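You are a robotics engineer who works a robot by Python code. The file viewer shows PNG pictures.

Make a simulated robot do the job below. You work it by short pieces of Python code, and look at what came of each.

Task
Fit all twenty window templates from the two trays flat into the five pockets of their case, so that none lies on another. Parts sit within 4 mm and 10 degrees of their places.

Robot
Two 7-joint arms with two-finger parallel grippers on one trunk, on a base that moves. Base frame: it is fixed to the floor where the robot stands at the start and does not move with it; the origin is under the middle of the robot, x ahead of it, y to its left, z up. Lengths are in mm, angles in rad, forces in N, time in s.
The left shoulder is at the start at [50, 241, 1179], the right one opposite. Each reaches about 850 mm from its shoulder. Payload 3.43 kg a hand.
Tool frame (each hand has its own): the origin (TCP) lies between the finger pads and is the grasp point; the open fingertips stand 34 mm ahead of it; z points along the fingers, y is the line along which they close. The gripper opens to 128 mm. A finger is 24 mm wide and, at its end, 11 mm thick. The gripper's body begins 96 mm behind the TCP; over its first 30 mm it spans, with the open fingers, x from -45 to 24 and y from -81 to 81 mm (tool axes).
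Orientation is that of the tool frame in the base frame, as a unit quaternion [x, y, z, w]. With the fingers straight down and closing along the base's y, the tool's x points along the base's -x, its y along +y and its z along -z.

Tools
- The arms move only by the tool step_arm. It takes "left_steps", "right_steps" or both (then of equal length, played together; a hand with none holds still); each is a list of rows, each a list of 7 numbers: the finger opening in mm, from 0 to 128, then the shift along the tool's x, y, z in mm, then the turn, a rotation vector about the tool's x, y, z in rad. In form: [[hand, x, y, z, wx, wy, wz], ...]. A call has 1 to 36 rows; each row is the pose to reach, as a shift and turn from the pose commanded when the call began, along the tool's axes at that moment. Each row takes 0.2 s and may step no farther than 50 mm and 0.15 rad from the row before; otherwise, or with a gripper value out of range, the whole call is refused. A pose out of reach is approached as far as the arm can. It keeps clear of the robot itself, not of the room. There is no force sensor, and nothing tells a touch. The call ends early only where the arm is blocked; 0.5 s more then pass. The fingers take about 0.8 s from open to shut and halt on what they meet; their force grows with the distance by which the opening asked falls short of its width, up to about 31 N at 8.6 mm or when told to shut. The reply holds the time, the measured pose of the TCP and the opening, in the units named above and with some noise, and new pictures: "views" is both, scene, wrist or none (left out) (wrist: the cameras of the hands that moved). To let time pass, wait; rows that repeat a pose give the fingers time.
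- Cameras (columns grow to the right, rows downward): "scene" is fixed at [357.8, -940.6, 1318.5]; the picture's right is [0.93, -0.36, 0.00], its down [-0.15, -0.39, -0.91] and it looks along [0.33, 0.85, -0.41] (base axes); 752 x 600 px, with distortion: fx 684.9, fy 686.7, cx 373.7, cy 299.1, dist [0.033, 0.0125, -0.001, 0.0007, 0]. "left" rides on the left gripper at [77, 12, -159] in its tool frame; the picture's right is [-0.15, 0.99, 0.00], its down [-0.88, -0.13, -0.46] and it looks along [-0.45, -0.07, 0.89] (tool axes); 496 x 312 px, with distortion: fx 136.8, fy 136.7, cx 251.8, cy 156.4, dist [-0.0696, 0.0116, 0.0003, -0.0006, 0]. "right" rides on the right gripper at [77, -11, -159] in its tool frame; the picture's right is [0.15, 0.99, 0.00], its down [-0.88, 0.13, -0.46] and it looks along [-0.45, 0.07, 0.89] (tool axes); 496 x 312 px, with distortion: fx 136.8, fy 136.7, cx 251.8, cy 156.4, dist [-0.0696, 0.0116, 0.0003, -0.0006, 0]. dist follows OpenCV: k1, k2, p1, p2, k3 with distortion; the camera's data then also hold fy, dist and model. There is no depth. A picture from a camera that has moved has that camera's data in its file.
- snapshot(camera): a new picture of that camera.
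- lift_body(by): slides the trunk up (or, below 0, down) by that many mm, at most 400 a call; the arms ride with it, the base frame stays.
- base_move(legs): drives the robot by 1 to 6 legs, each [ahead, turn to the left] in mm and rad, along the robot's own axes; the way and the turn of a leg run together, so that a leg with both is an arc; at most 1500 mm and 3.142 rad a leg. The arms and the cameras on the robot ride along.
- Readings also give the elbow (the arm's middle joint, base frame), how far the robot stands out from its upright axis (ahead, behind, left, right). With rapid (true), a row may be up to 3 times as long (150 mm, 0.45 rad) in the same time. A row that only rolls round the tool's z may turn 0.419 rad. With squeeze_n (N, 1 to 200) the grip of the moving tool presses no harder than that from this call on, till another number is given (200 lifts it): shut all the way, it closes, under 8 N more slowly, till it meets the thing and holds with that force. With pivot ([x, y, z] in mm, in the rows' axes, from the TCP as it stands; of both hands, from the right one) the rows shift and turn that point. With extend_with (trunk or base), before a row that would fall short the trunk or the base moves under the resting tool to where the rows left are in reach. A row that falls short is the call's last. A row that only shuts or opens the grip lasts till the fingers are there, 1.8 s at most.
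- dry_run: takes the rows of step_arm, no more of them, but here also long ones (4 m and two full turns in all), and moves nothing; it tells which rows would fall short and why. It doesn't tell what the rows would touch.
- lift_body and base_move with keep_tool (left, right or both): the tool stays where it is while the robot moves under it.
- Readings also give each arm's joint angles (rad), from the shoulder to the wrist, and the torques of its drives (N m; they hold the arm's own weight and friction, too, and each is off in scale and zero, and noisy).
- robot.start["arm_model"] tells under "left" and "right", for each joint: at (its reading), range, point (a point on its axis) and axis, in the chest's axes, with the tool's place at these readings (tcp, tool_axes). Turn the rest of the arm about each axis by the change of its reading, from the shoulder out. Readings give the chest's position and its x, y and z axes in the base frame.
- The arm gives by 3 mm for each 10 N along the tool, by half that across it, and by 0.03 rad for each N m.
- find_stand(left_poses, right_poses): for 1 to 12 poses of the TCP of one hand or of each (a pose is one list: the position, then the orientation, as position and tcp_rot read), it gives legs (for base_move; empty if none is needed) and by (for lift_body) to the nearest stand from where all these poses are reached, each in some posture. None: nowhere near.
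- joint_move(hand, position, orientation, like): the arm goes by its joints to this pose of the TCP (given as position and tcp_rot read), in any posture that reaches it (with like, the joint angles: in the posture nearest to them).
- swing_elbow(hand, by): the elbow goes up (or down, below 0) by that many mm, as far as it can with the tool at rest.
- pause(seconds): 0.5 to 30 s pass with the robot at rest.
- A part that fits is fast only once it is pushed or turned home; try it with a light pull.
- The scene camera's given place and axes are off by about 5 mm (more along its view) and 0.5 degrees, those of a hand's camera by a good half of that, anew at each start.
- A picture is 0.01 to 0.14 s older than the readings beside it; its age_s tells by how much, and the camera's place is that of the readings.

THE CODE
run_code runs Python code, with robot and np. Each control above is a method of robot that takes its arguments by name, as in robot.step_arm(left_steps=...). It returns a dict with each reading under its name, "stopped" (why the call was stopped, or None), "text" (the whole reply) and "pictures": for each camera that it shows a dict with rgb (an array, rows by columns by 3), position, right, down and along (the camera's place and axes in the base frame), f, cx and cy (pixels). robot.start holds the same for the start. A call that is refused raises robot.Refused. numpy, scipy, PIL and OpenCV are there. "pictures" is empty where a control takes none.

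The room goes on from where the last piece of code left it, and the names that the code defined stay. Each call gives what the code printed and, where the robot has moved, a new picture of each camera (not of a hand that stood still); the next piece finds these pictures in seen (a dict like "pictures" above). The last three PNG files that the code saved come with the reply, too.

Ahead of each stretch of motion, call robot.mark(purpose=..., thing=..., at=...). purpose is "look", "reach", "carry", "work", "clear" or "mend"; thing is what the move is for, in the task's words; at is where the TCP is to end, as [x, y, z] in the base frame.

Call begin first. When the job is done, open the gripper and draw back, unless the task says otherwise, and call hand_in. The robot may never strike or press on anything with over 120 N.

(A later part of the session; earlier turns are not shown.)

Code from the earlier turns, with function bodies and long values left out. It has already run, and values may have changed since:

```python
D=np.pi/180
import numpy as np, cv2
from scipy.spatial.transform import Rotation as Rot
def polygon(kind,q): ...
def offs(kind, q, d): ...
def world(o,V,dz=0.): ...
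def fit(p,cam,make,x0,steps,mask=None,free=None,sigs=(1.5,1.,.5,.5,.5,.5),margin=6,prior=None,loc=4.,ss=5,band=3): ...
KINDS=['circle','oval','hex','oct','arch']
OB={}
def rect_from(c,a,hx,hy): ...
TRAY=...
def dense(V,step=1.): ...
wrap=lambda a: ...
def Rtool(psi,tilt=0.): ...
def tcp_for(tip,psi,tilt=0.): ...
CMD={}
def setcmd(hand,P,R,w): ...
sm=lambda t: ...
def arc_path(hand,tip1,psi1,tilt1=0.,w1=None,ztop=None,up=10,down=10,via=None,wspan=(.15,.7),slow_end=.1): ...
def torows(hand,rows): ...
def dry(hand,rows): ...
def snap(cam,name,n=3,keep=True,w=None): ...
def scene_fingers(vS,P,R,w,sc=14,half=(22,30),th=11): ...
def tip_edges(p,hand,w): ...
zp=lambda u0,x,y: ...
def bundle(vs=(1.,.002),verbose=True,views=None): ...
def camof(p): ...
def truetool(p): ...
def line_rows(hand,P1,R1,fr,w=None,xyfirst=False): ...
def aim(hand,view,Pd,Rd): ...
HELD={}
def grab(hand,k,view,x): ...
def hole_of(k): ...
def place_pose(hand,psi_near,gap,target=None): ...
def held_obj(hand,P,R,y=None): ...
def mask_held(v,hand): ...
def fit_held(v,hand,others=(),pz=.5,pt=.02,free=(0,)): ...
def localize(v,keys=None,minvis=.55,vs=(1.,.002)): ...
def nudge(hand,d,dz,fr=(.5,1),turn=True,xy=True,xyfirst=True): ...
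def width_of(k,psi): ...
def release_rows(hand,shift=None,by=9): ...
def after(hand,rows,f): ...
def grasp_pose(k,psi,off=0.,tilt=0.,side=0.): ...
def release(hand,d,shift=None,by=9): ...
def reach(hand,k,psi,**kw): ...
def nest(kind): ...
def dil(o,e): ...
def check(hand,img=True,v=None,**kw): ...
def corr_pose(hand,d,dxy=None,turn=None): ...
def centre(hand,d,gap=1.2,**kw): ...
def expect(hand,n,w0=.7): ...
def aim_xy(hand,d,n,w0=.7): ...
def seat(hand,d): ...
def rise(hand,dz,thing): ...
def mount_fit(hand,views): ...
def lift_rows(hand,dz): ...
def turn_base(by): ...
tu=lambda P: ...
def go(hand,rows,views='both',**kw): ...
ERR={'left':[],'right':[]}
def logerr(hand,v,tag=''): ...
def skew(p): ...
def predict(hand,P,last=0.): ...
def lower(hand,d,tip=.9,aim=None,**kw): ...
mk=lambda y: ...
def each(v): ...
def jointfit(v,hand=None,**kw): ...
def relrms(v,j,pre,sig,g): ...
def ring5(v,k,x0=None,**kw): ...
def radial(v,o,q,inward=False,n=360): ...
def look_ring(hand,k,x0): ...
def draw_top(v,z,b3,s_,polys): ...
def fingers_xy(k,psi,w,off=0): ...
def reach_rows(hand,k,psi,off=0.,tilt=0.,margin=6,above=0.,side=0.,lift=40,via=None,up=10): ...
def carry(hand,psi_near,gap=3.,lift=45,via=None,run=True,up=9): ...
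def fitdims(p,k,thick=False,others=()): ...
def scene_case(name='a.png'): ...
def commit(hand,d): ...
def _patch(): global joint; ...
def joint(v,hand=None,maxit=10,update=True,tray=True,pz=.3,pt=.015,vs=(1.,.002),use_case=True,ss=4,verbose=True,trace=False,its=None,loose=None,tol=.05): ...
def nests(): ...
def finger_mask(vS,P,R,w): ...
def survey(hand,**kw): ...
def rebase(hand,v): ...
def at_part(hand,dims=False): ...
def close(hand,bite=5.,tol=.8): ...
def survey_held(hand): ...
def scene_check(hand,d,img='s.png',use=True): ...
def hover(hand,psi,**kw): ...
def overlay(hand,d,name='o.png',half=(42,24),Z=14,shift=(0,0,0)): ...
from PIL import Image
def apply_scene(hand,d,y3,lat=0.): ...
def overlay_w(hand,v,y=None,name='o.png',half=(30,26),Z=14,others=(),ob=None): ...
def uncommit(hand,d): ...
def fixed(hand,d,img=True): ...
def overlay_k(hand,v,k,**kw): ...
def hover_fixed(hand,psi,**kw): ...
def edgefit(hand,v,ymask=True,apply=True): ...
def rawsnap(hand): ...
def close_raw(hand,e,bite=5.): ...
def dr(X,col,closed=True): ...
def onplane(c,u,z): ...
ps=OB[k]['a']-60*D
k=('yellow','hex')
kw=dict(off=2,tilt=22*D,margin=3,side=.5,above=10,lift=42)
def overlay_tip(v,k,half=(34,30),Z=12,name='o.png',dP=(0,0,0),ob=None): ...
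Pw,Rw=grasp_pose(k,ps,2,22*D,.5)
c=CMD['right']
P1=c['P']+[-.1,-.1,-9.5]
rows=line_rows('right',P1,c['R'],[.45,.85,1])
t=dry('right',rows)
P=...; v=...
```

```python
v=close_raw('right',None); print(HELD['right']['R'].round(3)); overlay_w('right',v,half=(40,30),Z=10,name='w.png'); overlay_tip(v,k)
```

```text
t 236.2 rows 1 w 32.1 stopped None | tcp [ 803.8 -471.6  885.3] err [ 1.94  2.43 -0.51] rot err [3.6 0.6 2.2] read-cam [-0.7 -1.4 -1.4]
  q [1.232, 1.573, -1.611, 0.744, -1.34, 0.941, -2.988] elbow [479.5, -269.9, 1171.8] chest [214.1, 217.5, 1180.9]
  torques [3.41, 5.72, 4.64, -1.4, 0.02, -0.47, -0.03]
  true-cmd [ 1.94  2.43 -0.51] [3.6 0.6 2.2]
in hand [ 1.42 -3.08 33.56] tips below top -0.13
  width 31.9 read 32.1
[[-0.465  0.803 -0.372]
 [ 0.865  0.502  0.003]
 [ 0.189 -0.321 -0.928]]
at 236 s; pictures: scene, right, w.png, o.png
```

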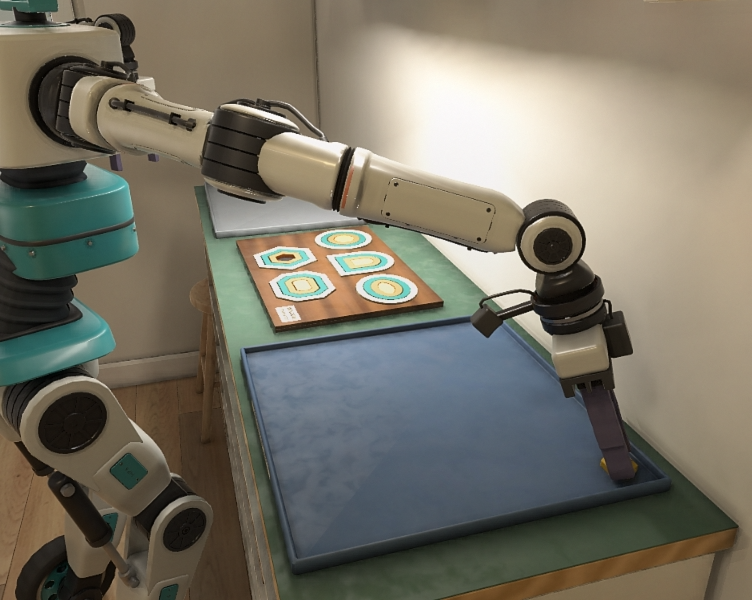

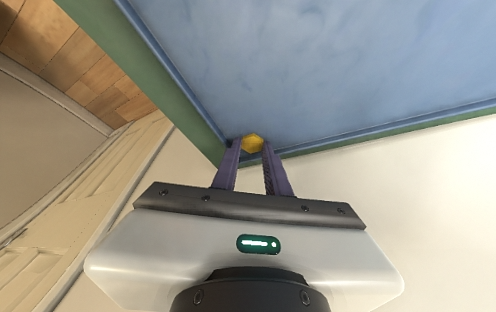

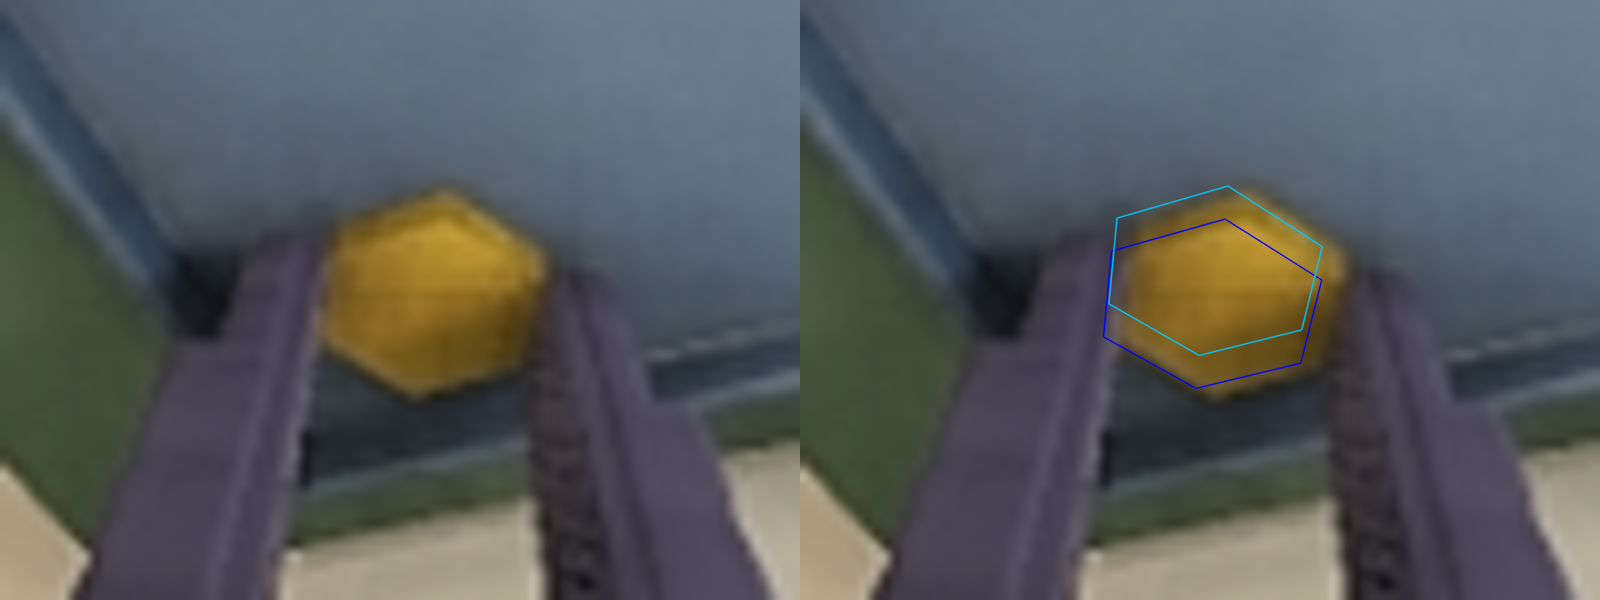

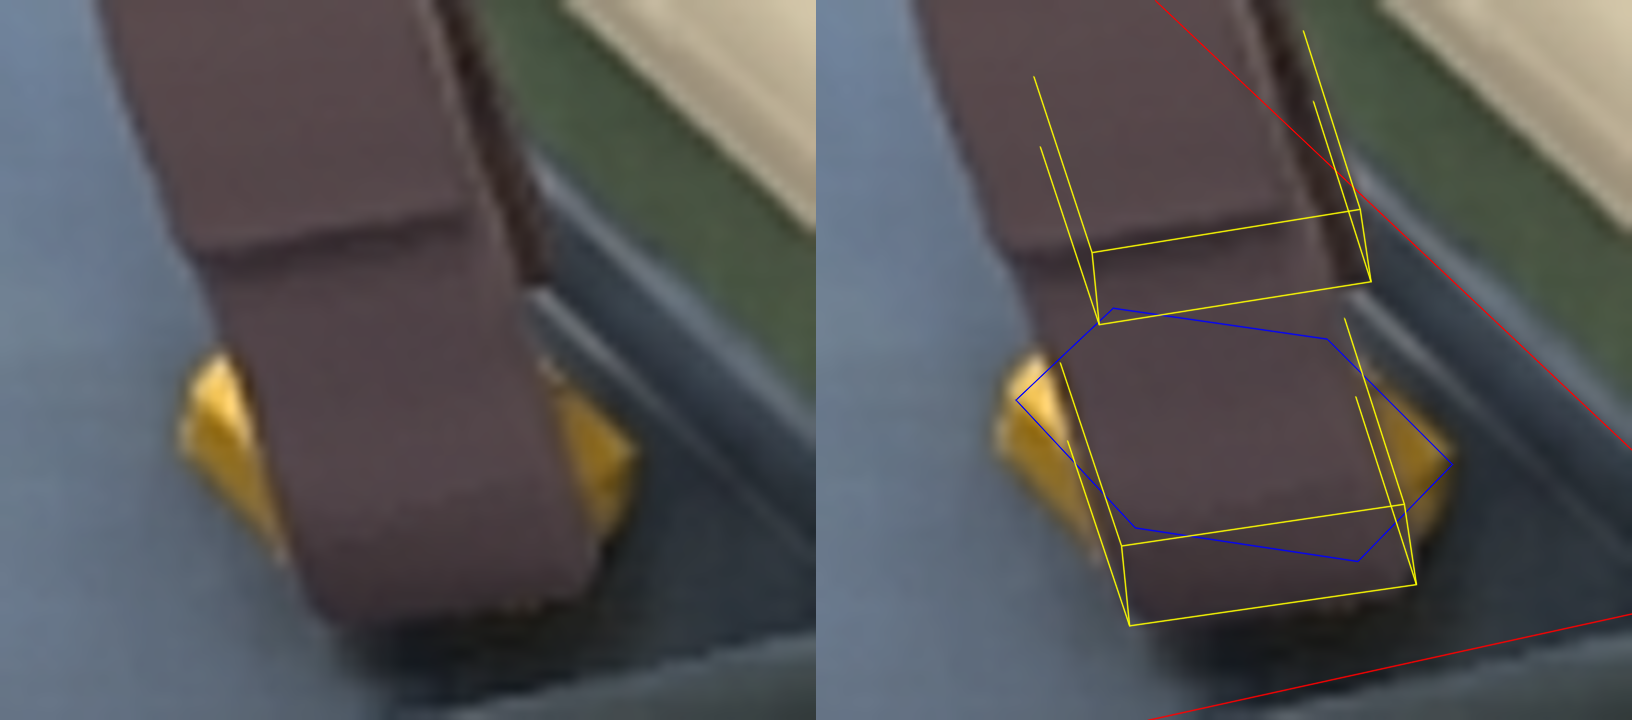

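```python
HELD['right']['p'][1]=0; edgefit('right',v); overlay_w('right',v,half=(30,24),Z=13,name='w.png')
for pp in (-93,-33):
    P_,R_,psi_,tl_=place_pose('right',pp*D,3.); print(P_.round(1),psi_/D,tl_/D); carry('right',pp*D,run=False)
ERR['right'][-1]=(ERR['right'][-1][0],ERR['right'][-1][1]-np.array([.7,1.,0]),ERR['right'][-1][2])
```

```text
edge fit: shift [-0.09 -0.31] turn -9.3 dil px 0.19 n 137 of 144 rms px 0.44
  in hand [ 1.33 -0.31 33.56]
[631.  260.1 897.5] -91.52531249044503 22.0
every row is in reach
[620.9 254.9 897.5] -31.525312490445035 22.0
every row is in reach
at 236 s; pictures: scene, w.png
```

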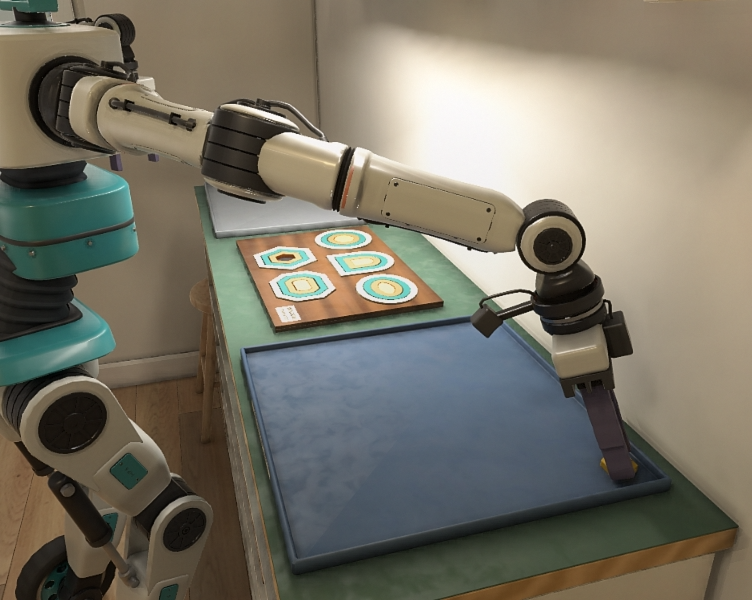

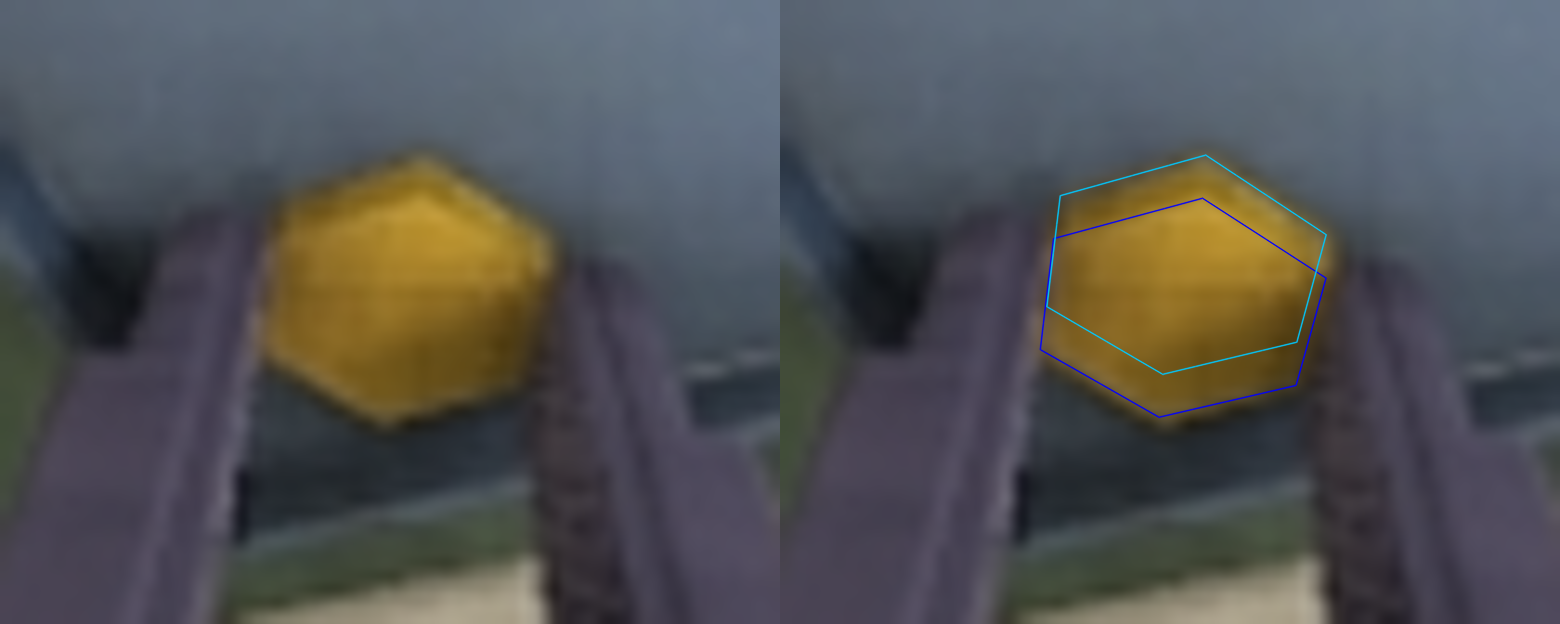

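```python
H=HELD['right']; H['p'][:2]=[1.15,-.05]; H['R']=H['R']@Rot.from_euler('z',.008).as_matrix()
d=hover_fixed('right',-93*D,gap=3.,up=12); edgefit('right',d['v'],apply=False)
```

```text
t 240.9 rows 22 w 32.1 stopped None | tcp [629.9 259.6 896.9] err [-1.12 -0.72 -0.19] rot err [ 3.1 -2.2 -1.3] read-cam [ 0.8 -0.2  0.4]
  q [1.581, 0.307, -1.777, 1.651, -1.508, 1.744, 0.188] elbow [658.9, 50.8, 1175.5] chest [213.8, 217.7, 1178.2]
  torques [12.42, -0.21, 5.74, 0.97, 0.04, 0.32, -0.11]
  R110: 4 groups adj [-0.1 -0.1  0.9 -2.9  1.5 -2.4] sd [0.08 0.07 0.06] its 10 last 0.18 moved {('teal', 'circle'): [-0.49, -0.02, 0.0], ('yellow', 'circle'): [0.39, -0.52, 0.0], ('cream', 'hex'): [0.37, 0.04, 2.26], ('teal', 'hex'): [0.12, 0.77, 1.25], 'case': [-0.08, 0.86, 1.89]}
  to hole [0.67 1.89] (pocket [0.79 2.79]) turn 17.9 mrad; bottom 2.34 over rim; tips 5.71; part tilt [ 3. -7.] slip [-0.216  0.113 -0.03  -0.027 -0.005  0.097] [19s]
  true-cmd [-0.92 -1.64 -0.47] [ 0.3 -1.7  1.5]
  FIXED to hole [0.77 1.69] (pocket [0.9  2.59]) turn -8.8; bottom 2.23; tips 5.71
  scene: nest [0.05 0.24] held lateral 0.79 lower by -0.64 sd [0.2  0.05] n 1342.0
  edge fit: shift [-0.31  0.06] turn -3.0 dil px 0.15 n 144 of 144 rms px 0.18
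at 241 s; pictures: scene, right, o.png, s.png
```

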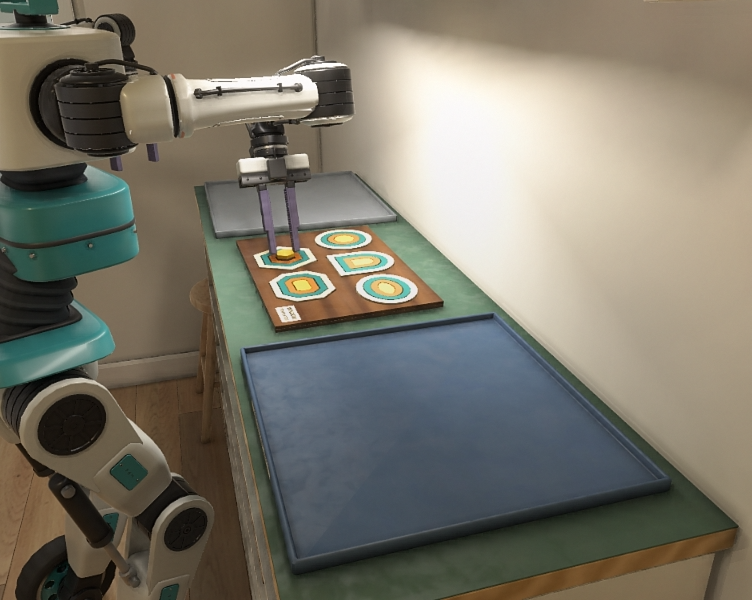

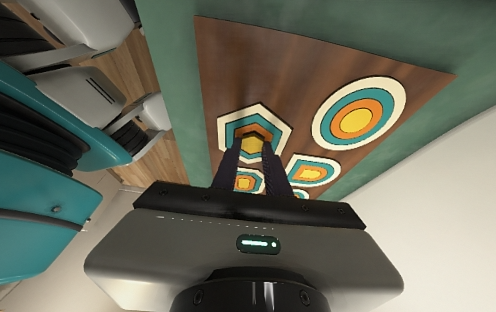

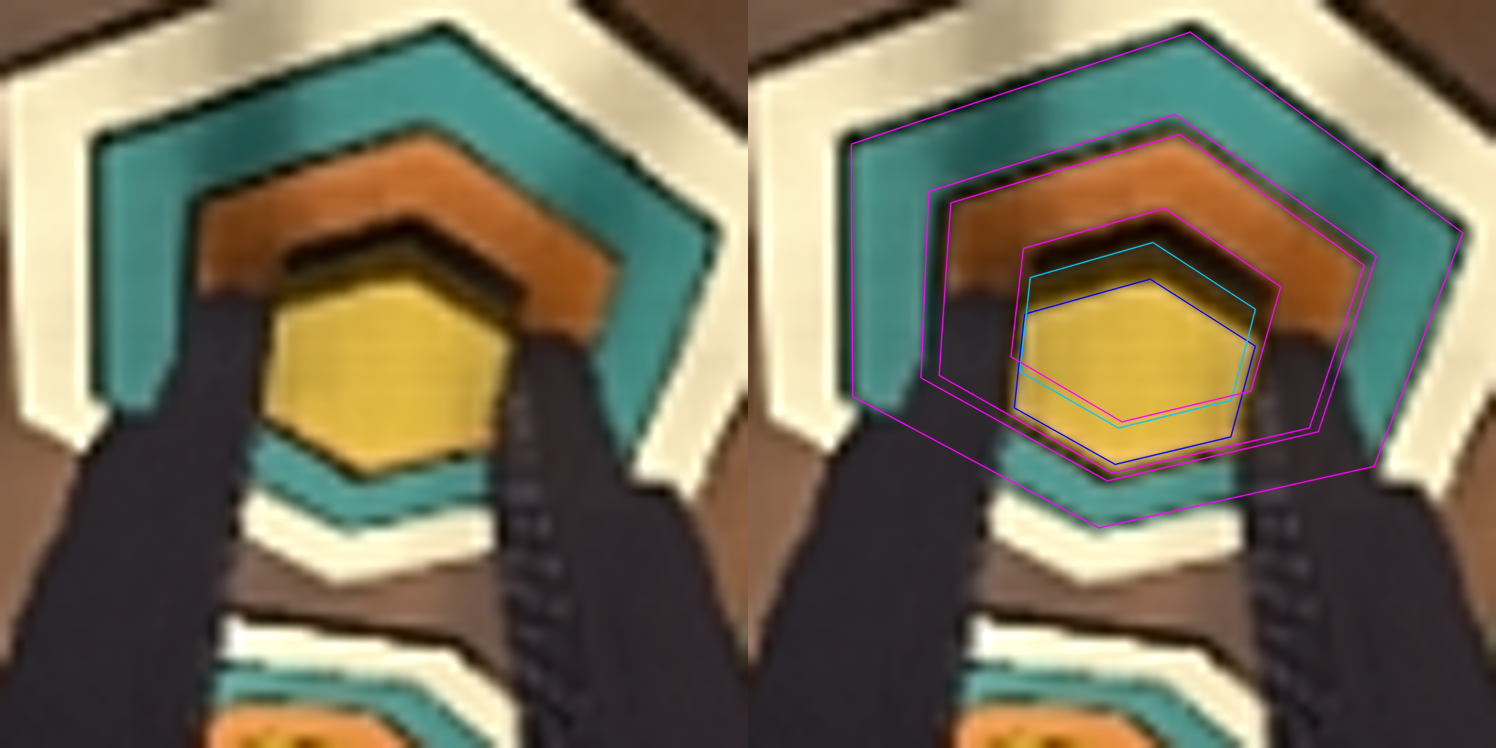

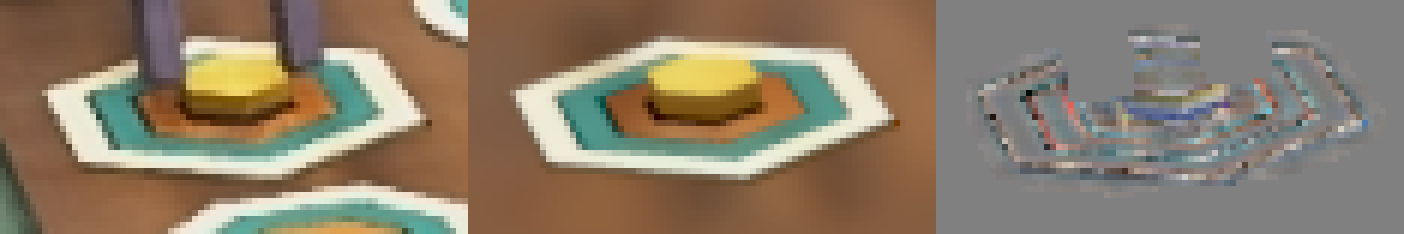

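```python
HELD['right']['p'][0]-=.25; d=fixed('right',d,img=False); apply_scene('right',d,-.45)
print(predict('right',CMD['right']['P'],last=.3), ERR['right'][-1][1])
d=lower('right',d,tip=.5,dxy=np.array([.4,1.0]),turn=False); d=fixed('right',d); _=scene_check('right',d,use=False); edgefit('right',d['v'],apply=False)
```

```text
FIXED to hole [0.78 1.92] (pocket [0.91 2.82]) turn -8.8; bottom 2.32; tips 5.71
  -> to hole [0.8  1.48] bottom 2.77
[-0.71084966 -1.14807686 -0.25249304] [-0.91982833 -1.64187584 -0.47015082]
  shift [0.4 1.  0. ] -5.43
t 241.6 rows 3 w 32.1 stopped None | tcp [631.3 260.3 894.4] err [-0.21 -1.03  2.67] rot err [ 2.1 -2.9 -0.4] read-cam [ 0.   1.3 -0.2]
  q [1.574, 0.3, -1.78, 1.641, -1.515, 1.738, 0.183] elbow [656.5, 56.7, 1176.3] chest [213.6, 217.5, 1178.3]
  torques [11.19, -1.15, 5.52, 0.39, 0.02, -0.25, -0.06]
  R111: 4 groups adj [-0.4 -1.4  0.8  0.7  0.3 -2.8] sd [0.09 0.07 0.07] its 10 last 0.3 moved {('orange', 'hex'): [-0.09, 0.41, -2.77], ('cream', 'arch'): [-0.38, 0.32, -0.9], 'case': [-0.95, 0.8, 0.55]}
  to hole [-0.01 -0.38] (pocket [0.2  0.11]) turn -8.1 mrad; bottom -1.23 over rim; tips 1.83; part tilt [-2. -0.] slip [ 0.256  0.125 -0.001 -0.004  0.001 -0.031] [24s]
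  true-cmd [-0.71 -0.67  1.07] [ 2.7 -0.9  1.7]
  FIXED to hole [ 0.12 -0.14] (pocket [0.34 0.34]) turn -11.8; bottom -1.14; tips 1.83
  scene: nest [0.21 0.24] held lateral 0.7 lower by -0.36 sd [0.22 0.04] n 1312.0
  edge fit: shift [0.28 0.03] turn 4.8 dil px -0.02 n 134 of 144 rms px 0.29
at 242 s; pictures: scene, right, h.png, o.png, s.png
```

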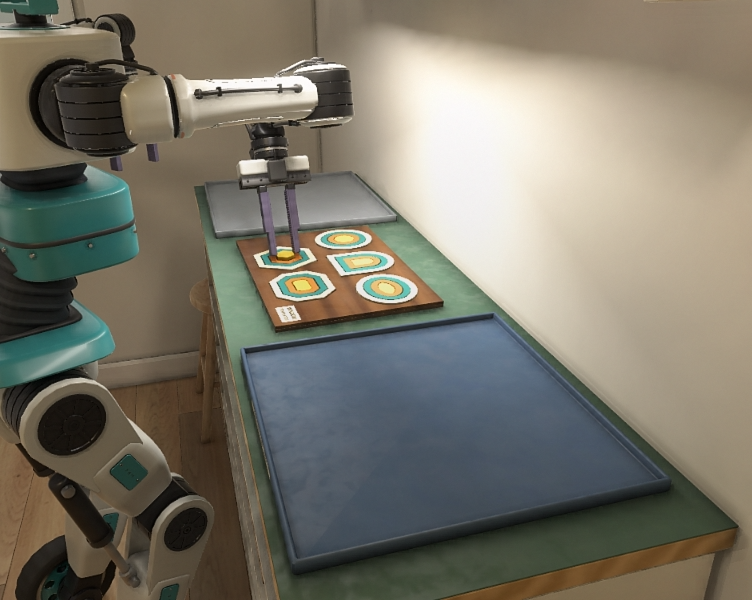

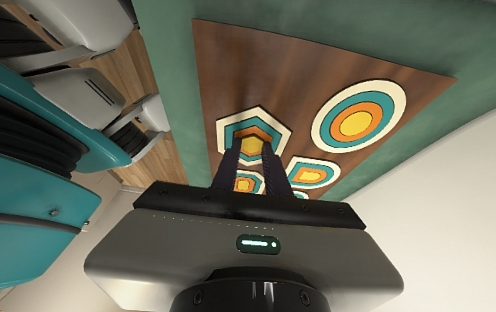

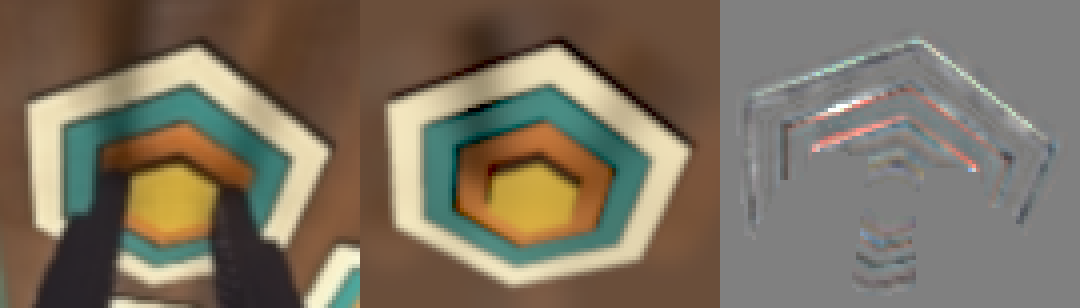

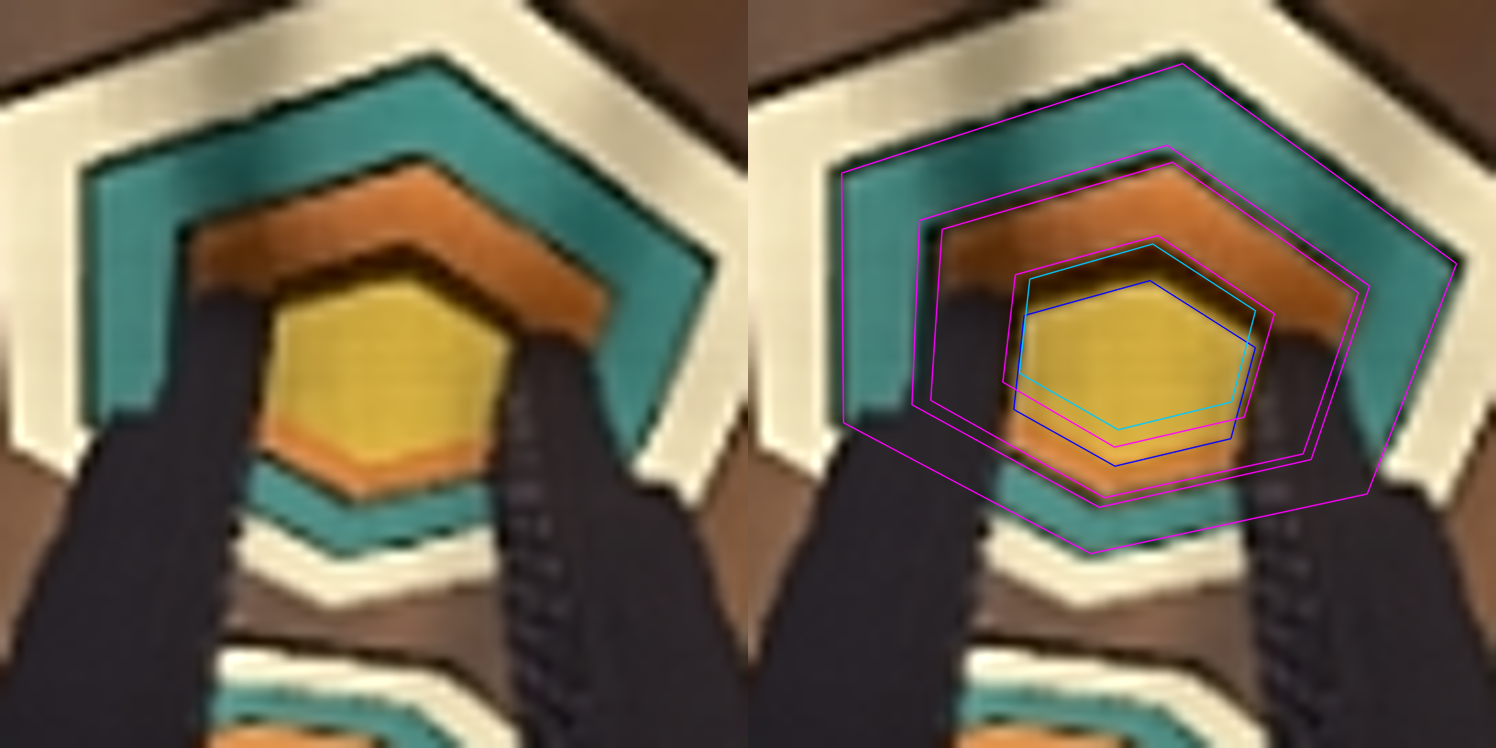

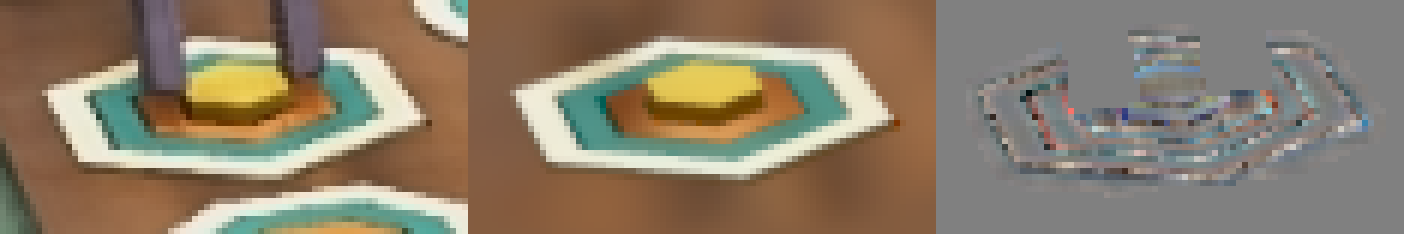

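```python
c=CMD['right']; go('right',line_rows('right',c['P']+[-.45,-.8,0],c['R'],[.6,1]),views='wrist')
d=check('right',img=False); d=fixed('right',d); _=scene_check('right',d,use=False); edgefit('right',d['v'],apply=False)
```

```text
t 242.2 rows 2 w 32.1 stopped None | tcp [631.3 260.  892.4] err [ 0.24 -0.46  0.67] rot err [ 3.5 -1.7  0.7] read-cam [-1.4  0.1  0.2]
  q [1.574, 0.304, -1.782, 1.646, -1.517, 1.737, 0.185] elbow [656.2, 53.6, 1173.6] chest [213.8, 217.7, 1178.1]
  torques [12.57, 0.3, 5.58, 0.38, 0.16, 0.32, -0.14]
  R112: 4 groups adj [-0.6 -0.8  0.2 -1.5 -0.3 -1.1] sd [0.08 0.07 0.06] its 10 last 0.09 moved {('orange', 'hex'): [-0.07, 0.46, 2.32], 'case': [-0.56, 0.96, 0.68]}
  to hole [-0.11  0.51] (pocket [0.18 0.54]) turn 0.2 mrad; bottom -2.15 over rim; tips 0.93; part tilt [-2.  0.] slip [ 0.316  0.34  -0.002 -0.009  0.002 -0.05 ] [21s]
  true-cmd [-0.44 -0.33  0.17] [ 2.  -0.8  1.2]
  FIXED to hole [0.24 0.79] (pocket [0.53 0.82]) turn -9.0; bottom -2.03; tips 0.93
  scene: nest [ 0.14 -0.  ] held lateral 0.42 lower by -0.4 sd [0.21 0.05] n 1300.0
  edge fit: shift [0.3  0.02] turn 2.3 dil px -0.03 n 134 of 144 rms px 0.22
at 242 s; pictures: scene, o.png, s.png
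```

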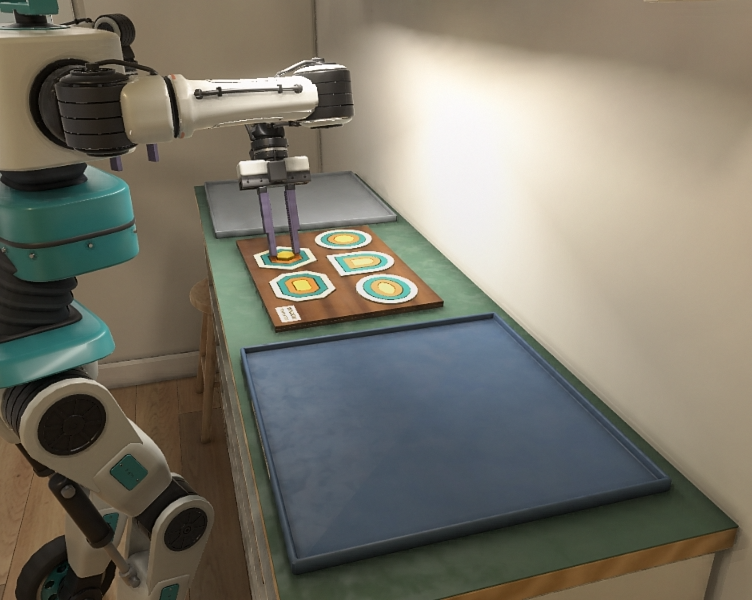

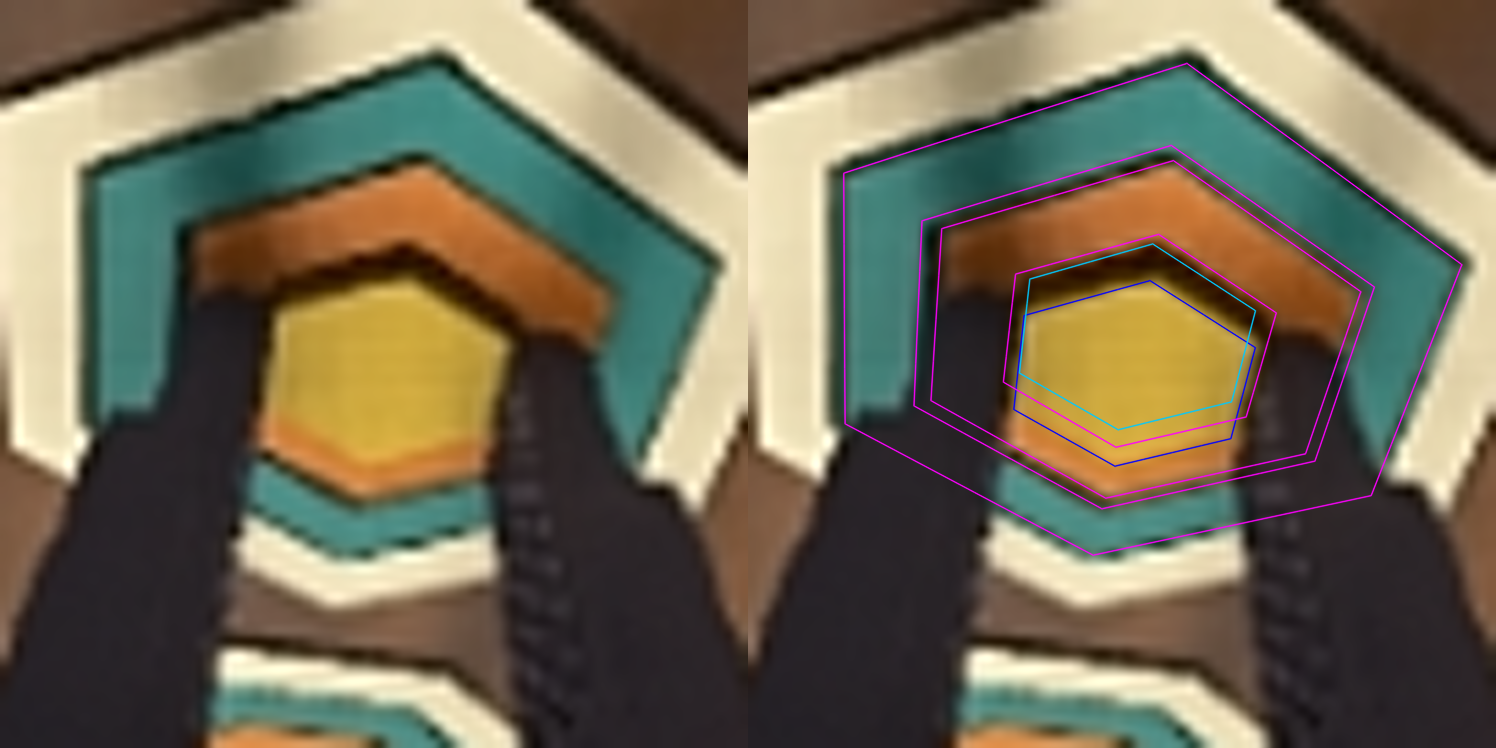

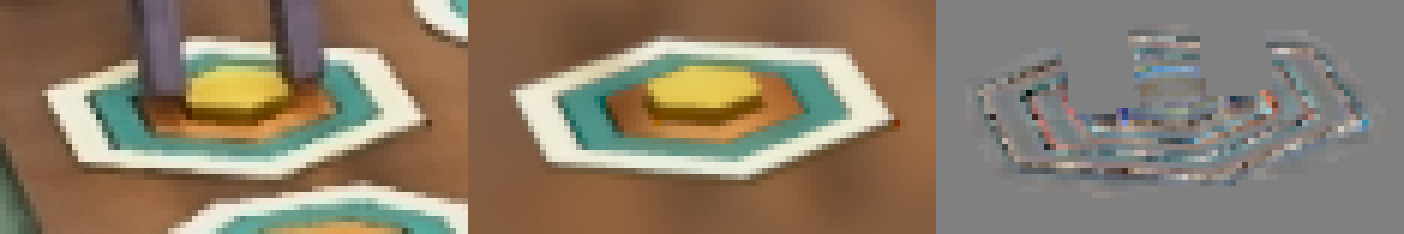

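```python
release('right',d,by=8); scene_case()
```

```text
t 242.7 rows 1 w 40.2 stopped None
  q [1.573, 0.304, -1.782, 1.646, -1.517, 1.737, 0.185] elbow [656.2, 53.6, 1173.6] chest [213.7, 217.7, 1178.2]
  torques [12.68, 0.03, 6.14, 0.43, 0.1, 0.28, -0.09]
at 243 s; pictures: scene, right, a.png
```

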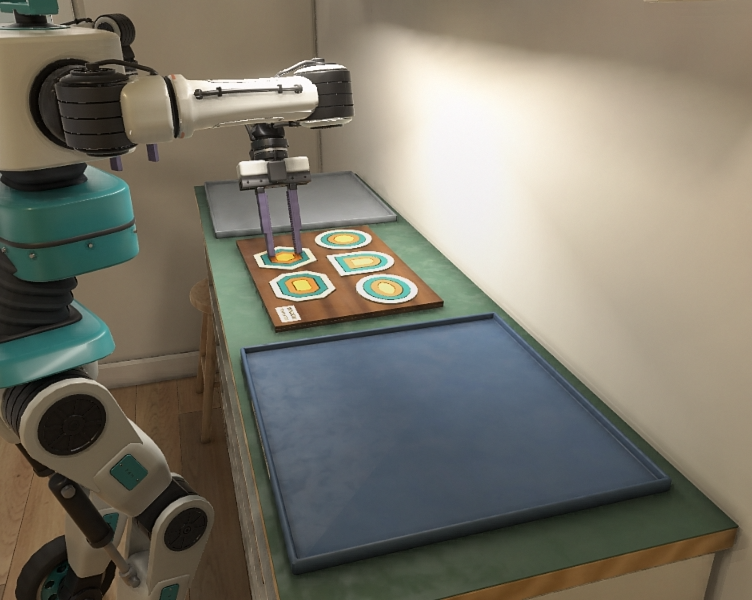

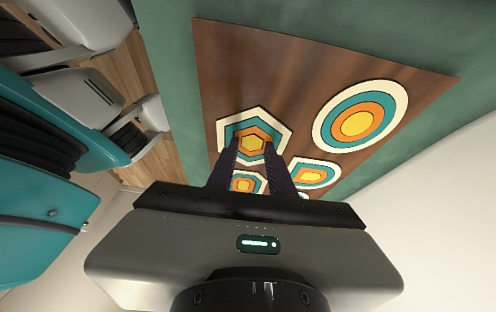

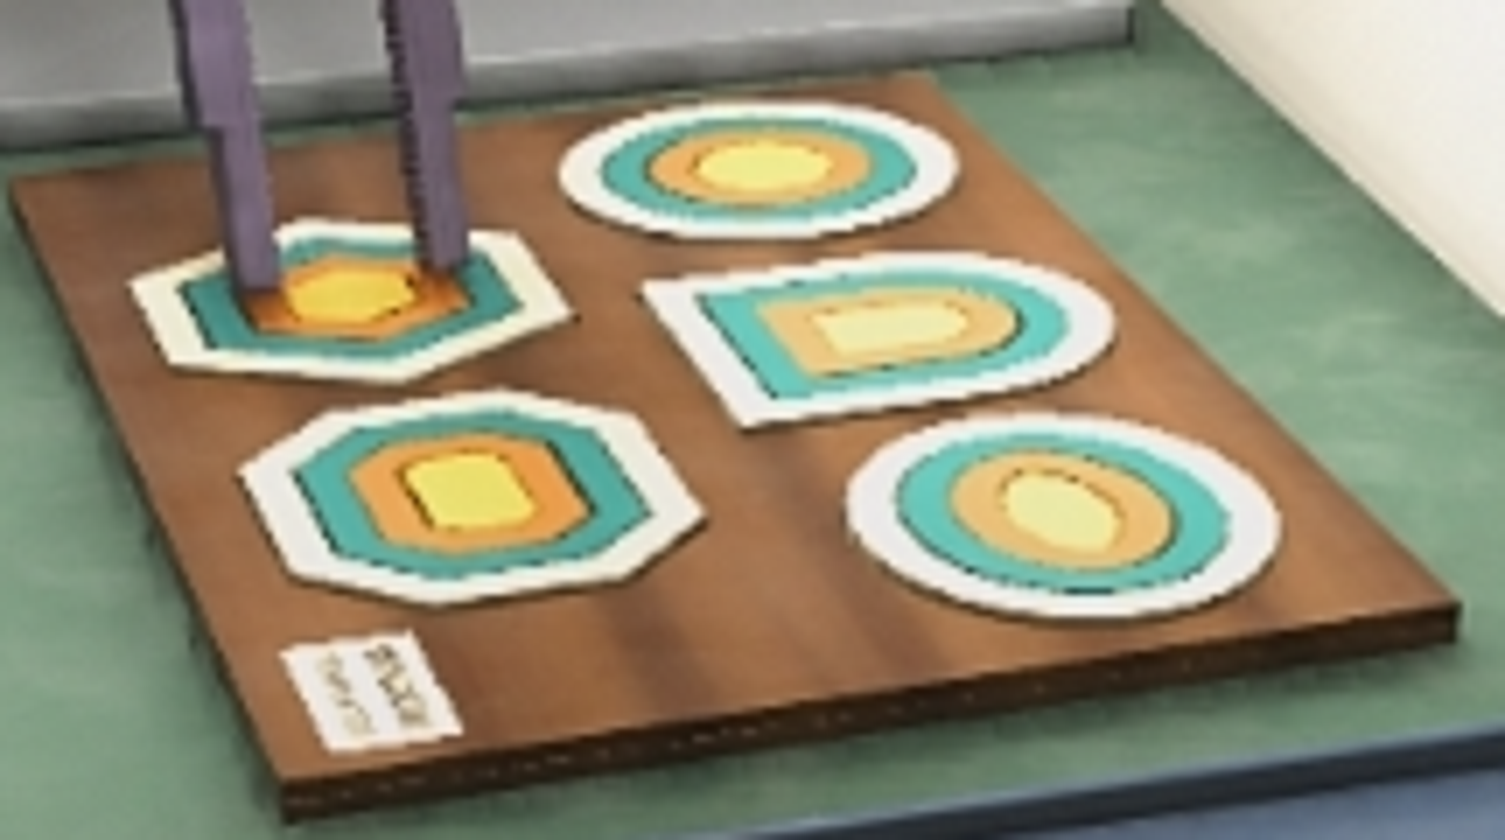

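```python
rows=arc_path('right',[625,95,990.],-115*D,0.,w1=100.,ztop=990,up=16,down=0); t=dry('right',rows); print(t,len(rows))
if t=='every row is in reach':
    robot.mark(purpose='clear',thing='yellow hex window template',at=[float(x) for x in rows[-1][1]])
    go('right',rows); v,J=survey('right'); nests(); scene_case()
    im=(255*(np.clip(v['rgb'],0,255)/255)**(1/2.2)).astype(np.uint8)[0:190,140:380]; Image.fromarray(cv2.resize(im,None,fx=6,fy=6,interpolation=cv2.INTER_CUBIC)).save('w.png')
```

```text
every row is in reach 10
t 245.2 rows 10 w 99.8 stopped None | tcp [ 625.    94.7 1023. ] err [-0.04 -0.35 -0.95] rot err [ 3.1 -5.5  0.1] read-cam [ 0.2 -0.2  1.1]
  q [1.899, 1.185, -1.639, 2.262, -1.328, 1.67, 0.332] elbow [574.7, -201.5, 1224.4] chest [213.9, 217.2, 1181.2]
  torques [7.52, -2.06, 5.49, -0.85, 0.11, -0.04, -0.12]
  R113: 6 groups adj [-0.3 -0.2 -1.  -1.2 -0.9 -0.8] sd [0.07 0.07 0.07] its 10 last 0.09 moved {('cream', 'circle'): [-0.07, -0.47, 0.0], ('cream', 'hex'): [-0.32, 0.11, -2.09], ('teal', 'hex'): [-0.3, -0.35, 1.45], ('yellow', 'hex'): [0.08, 0.35, -18.35], ('cream', 'arch'): [0.45, -0.54, -2.39], 'case': [-0.37, 0.49, 0.11]}
circle [('cream', [-0.2, 0.09], None), ('teal', [-0.21, 0.7], None), ('orange', [0.85, 0.71], None), ('yellow', [1.47, 0.34], None)]
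oval [('cream', [0.05, 0.39], 0.1), ('teal', [1.29, 1.2], 0.5), ('orange', [0.66, 1.35], 0.4), ('yellow', [-0.01, -0.11], 0.5)]
hex [('cream', [-1.48, -0.46], 0.2), ('teal', [-1.05, -0.6], 0.5), ('orange', [-0.31, -0.13], 0.0), ('yellow', [-0.44, -0.47], -0.5)]
oct [('cream', [-0.83, 0.05], -0.1), ('teal', [-0.35, 0.43], -0.3), ('orange', [-1.55, 0.1], -0.4), ('yellow', [-0.94, -0.18], 1.3)]
arch [('cream', [-0.16, -0.24], -0.0), ('teal', [0.79, -1.31], 0.1), ('orange', [-0.25, 0.13], 0.1), ('yellow', [-0.46, -0.18], -0.1)]
at 245 s; pictures: scene, right, a.png, w.png
```

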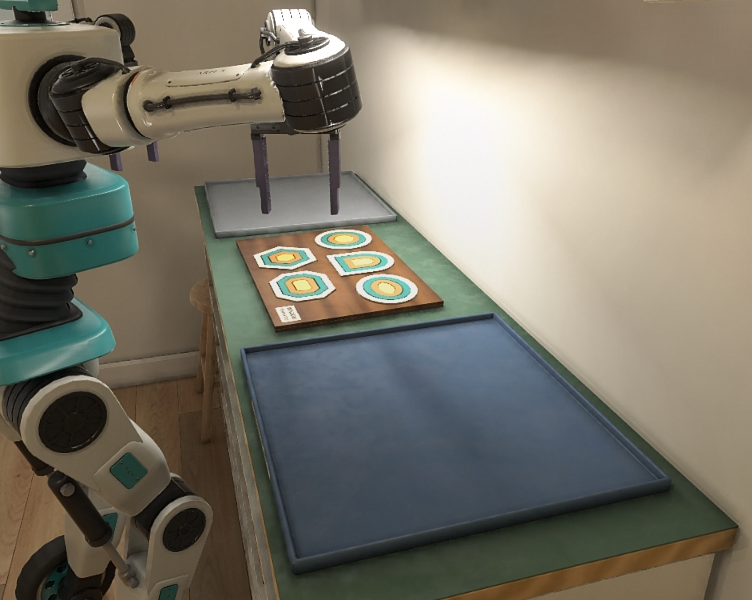

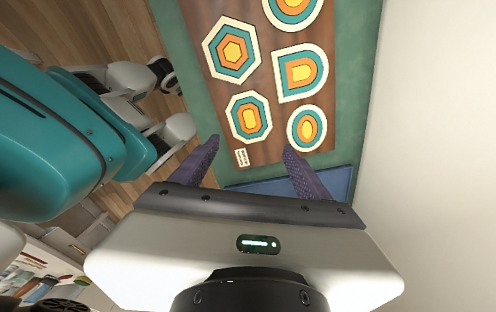

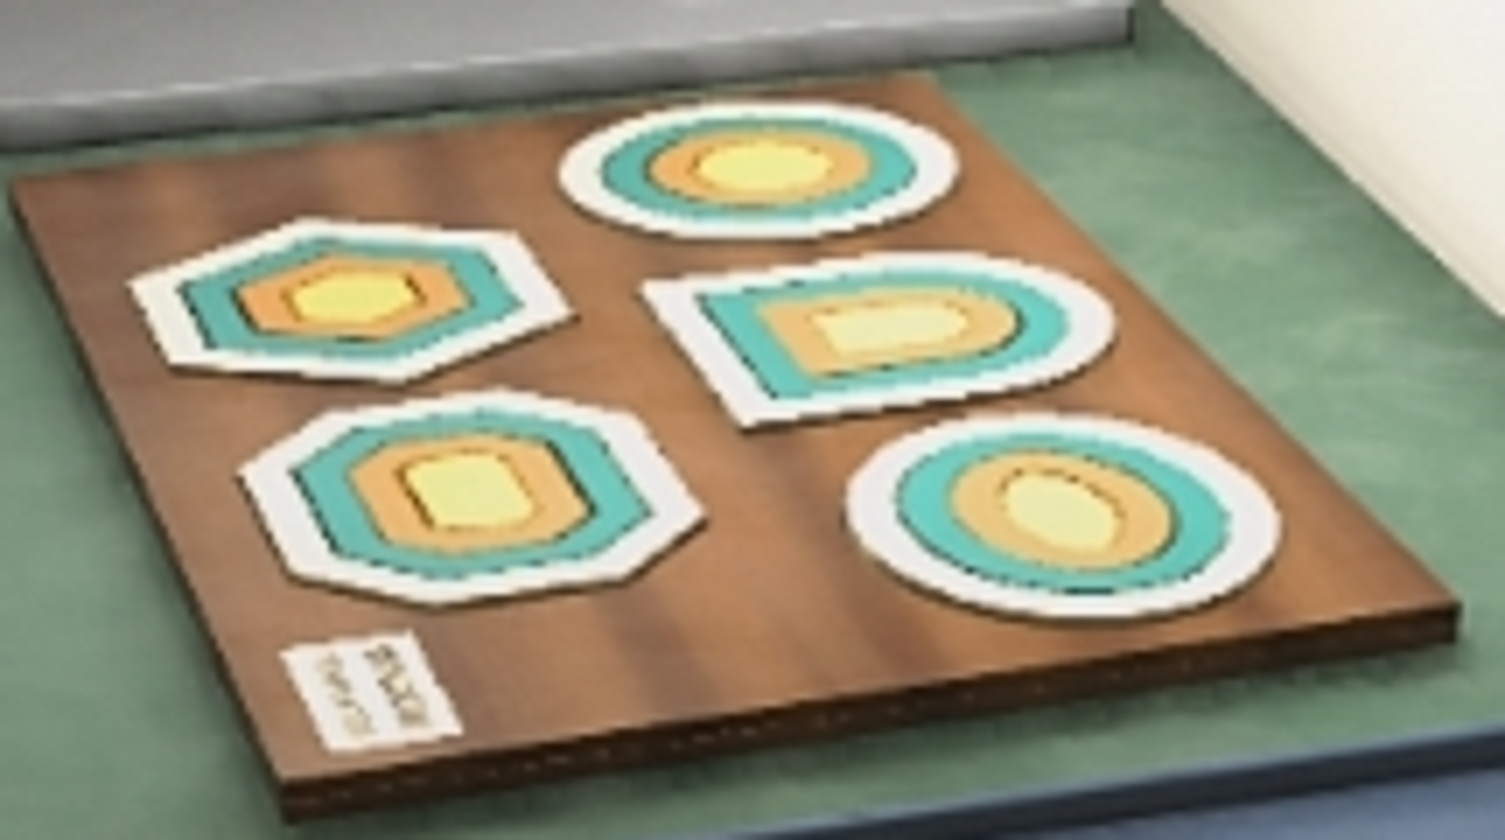

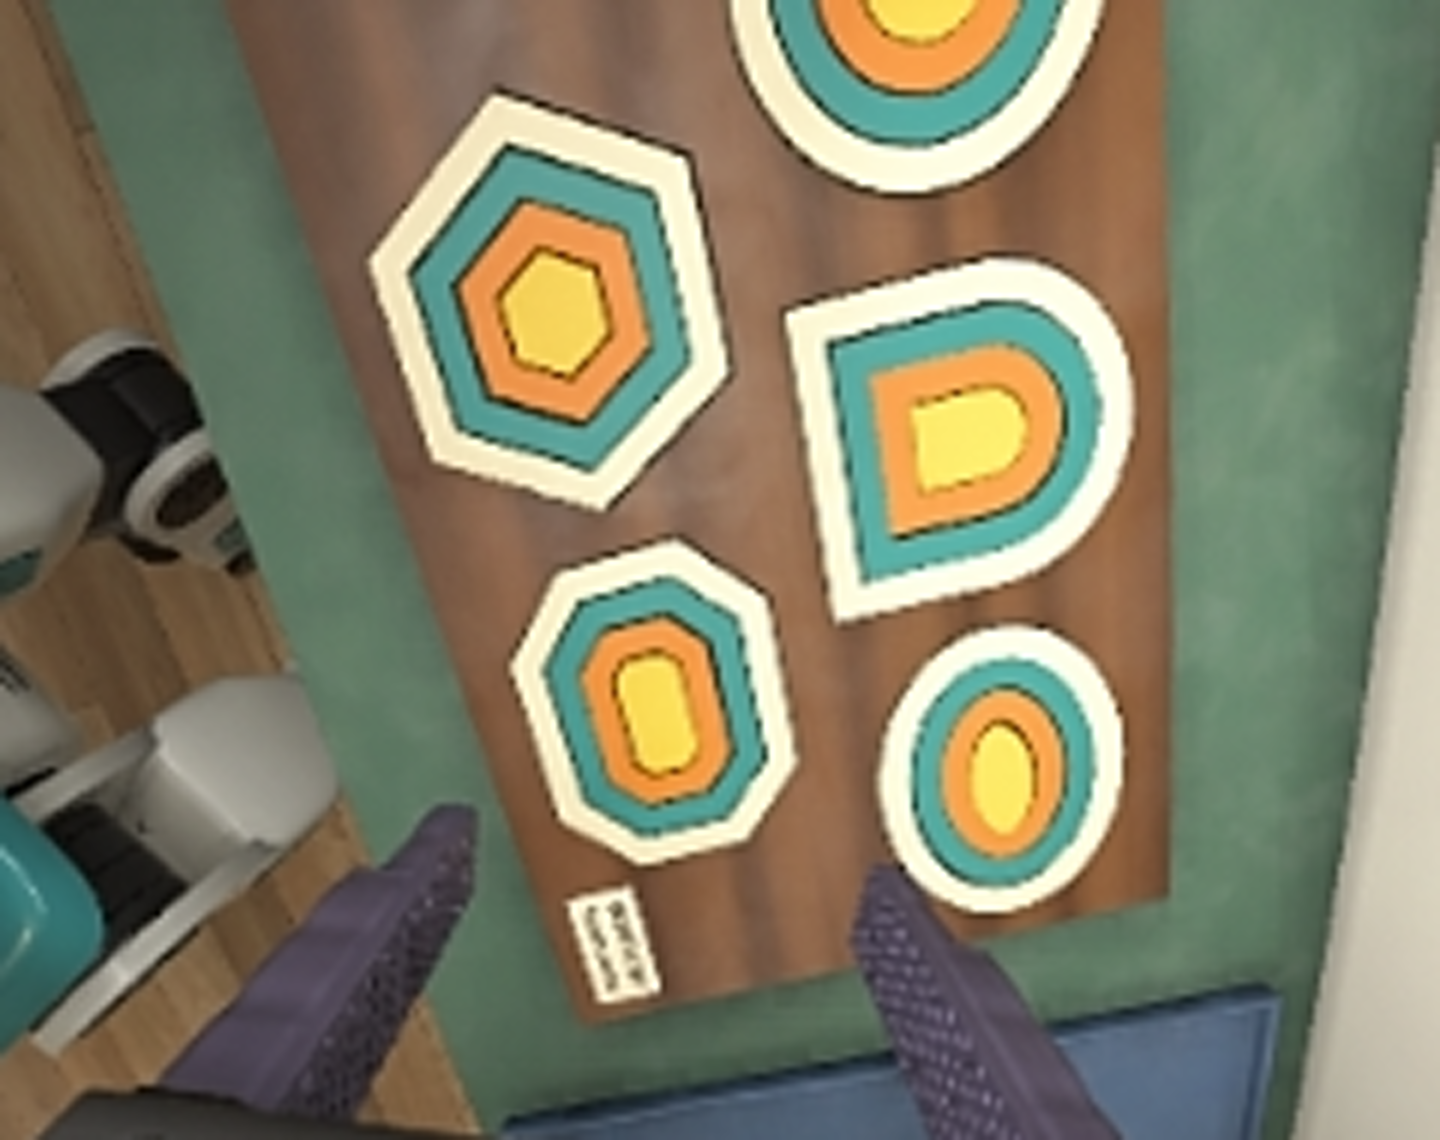

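```python
vS=snap('scene','s',n=8,keep=False); c=camof(vS)
for kd in KINDS:
    js=nest(kd); m=vS['mask'].copy()
    for k2 in KINDS:
        if k2!=kd:
            o=OB['cream',k2]; mm=np.zeros_like(m); cv2.fillPoly(mm,[np.round(c.proj(world(o,polygon(k2,offs(k2,o['out'],-2))))*16).astype(np.int32)],1,8,4); m=m|cv2.dilate(mm,np.ones((3,3),np.uint8))
    def mk(y):
        return [dict(OB[js[0]],p=OB[js[0]]['p']+[y[0],0,0])]+[dil(dict(OB[j],p=OB[j]['p']+[y[0],0,y[2+i]]),y[1]) for i,j in enumerate(js[1:])]
    r_=fit(vS,c,mk,np.zeros(6),[.5,.4,.5,.5,.5,.5],mask=m,prior=[1,.4,3,3,3,3],sigs=(1,.7,.45,.45,.45,.45))
    print(kd,'height off (cream, teal, orange, yellow)',r_['x'][2:].round(2))
```

```text
circle height off (cream, teal, orange, yellow) [0.16 0.13 0.33 0.21]
oval height off (cream, teal, orange, yellow) [0.29 0.46 0.24 0.23]
hex height off (cream, teal, orange, yellow) [0.01 0.18 0.07 0.33]
oct height off (cream, teal, orange, yellow) [0.04 0.31 0.24 0.17]
arch height off (cream, teal, orange, yellow) [0.19 0.4  0.52 0.49]
at 245 s; pictures: none, as the robot has not moved
```

Request:
hand_in()

```text
Handed in.
```

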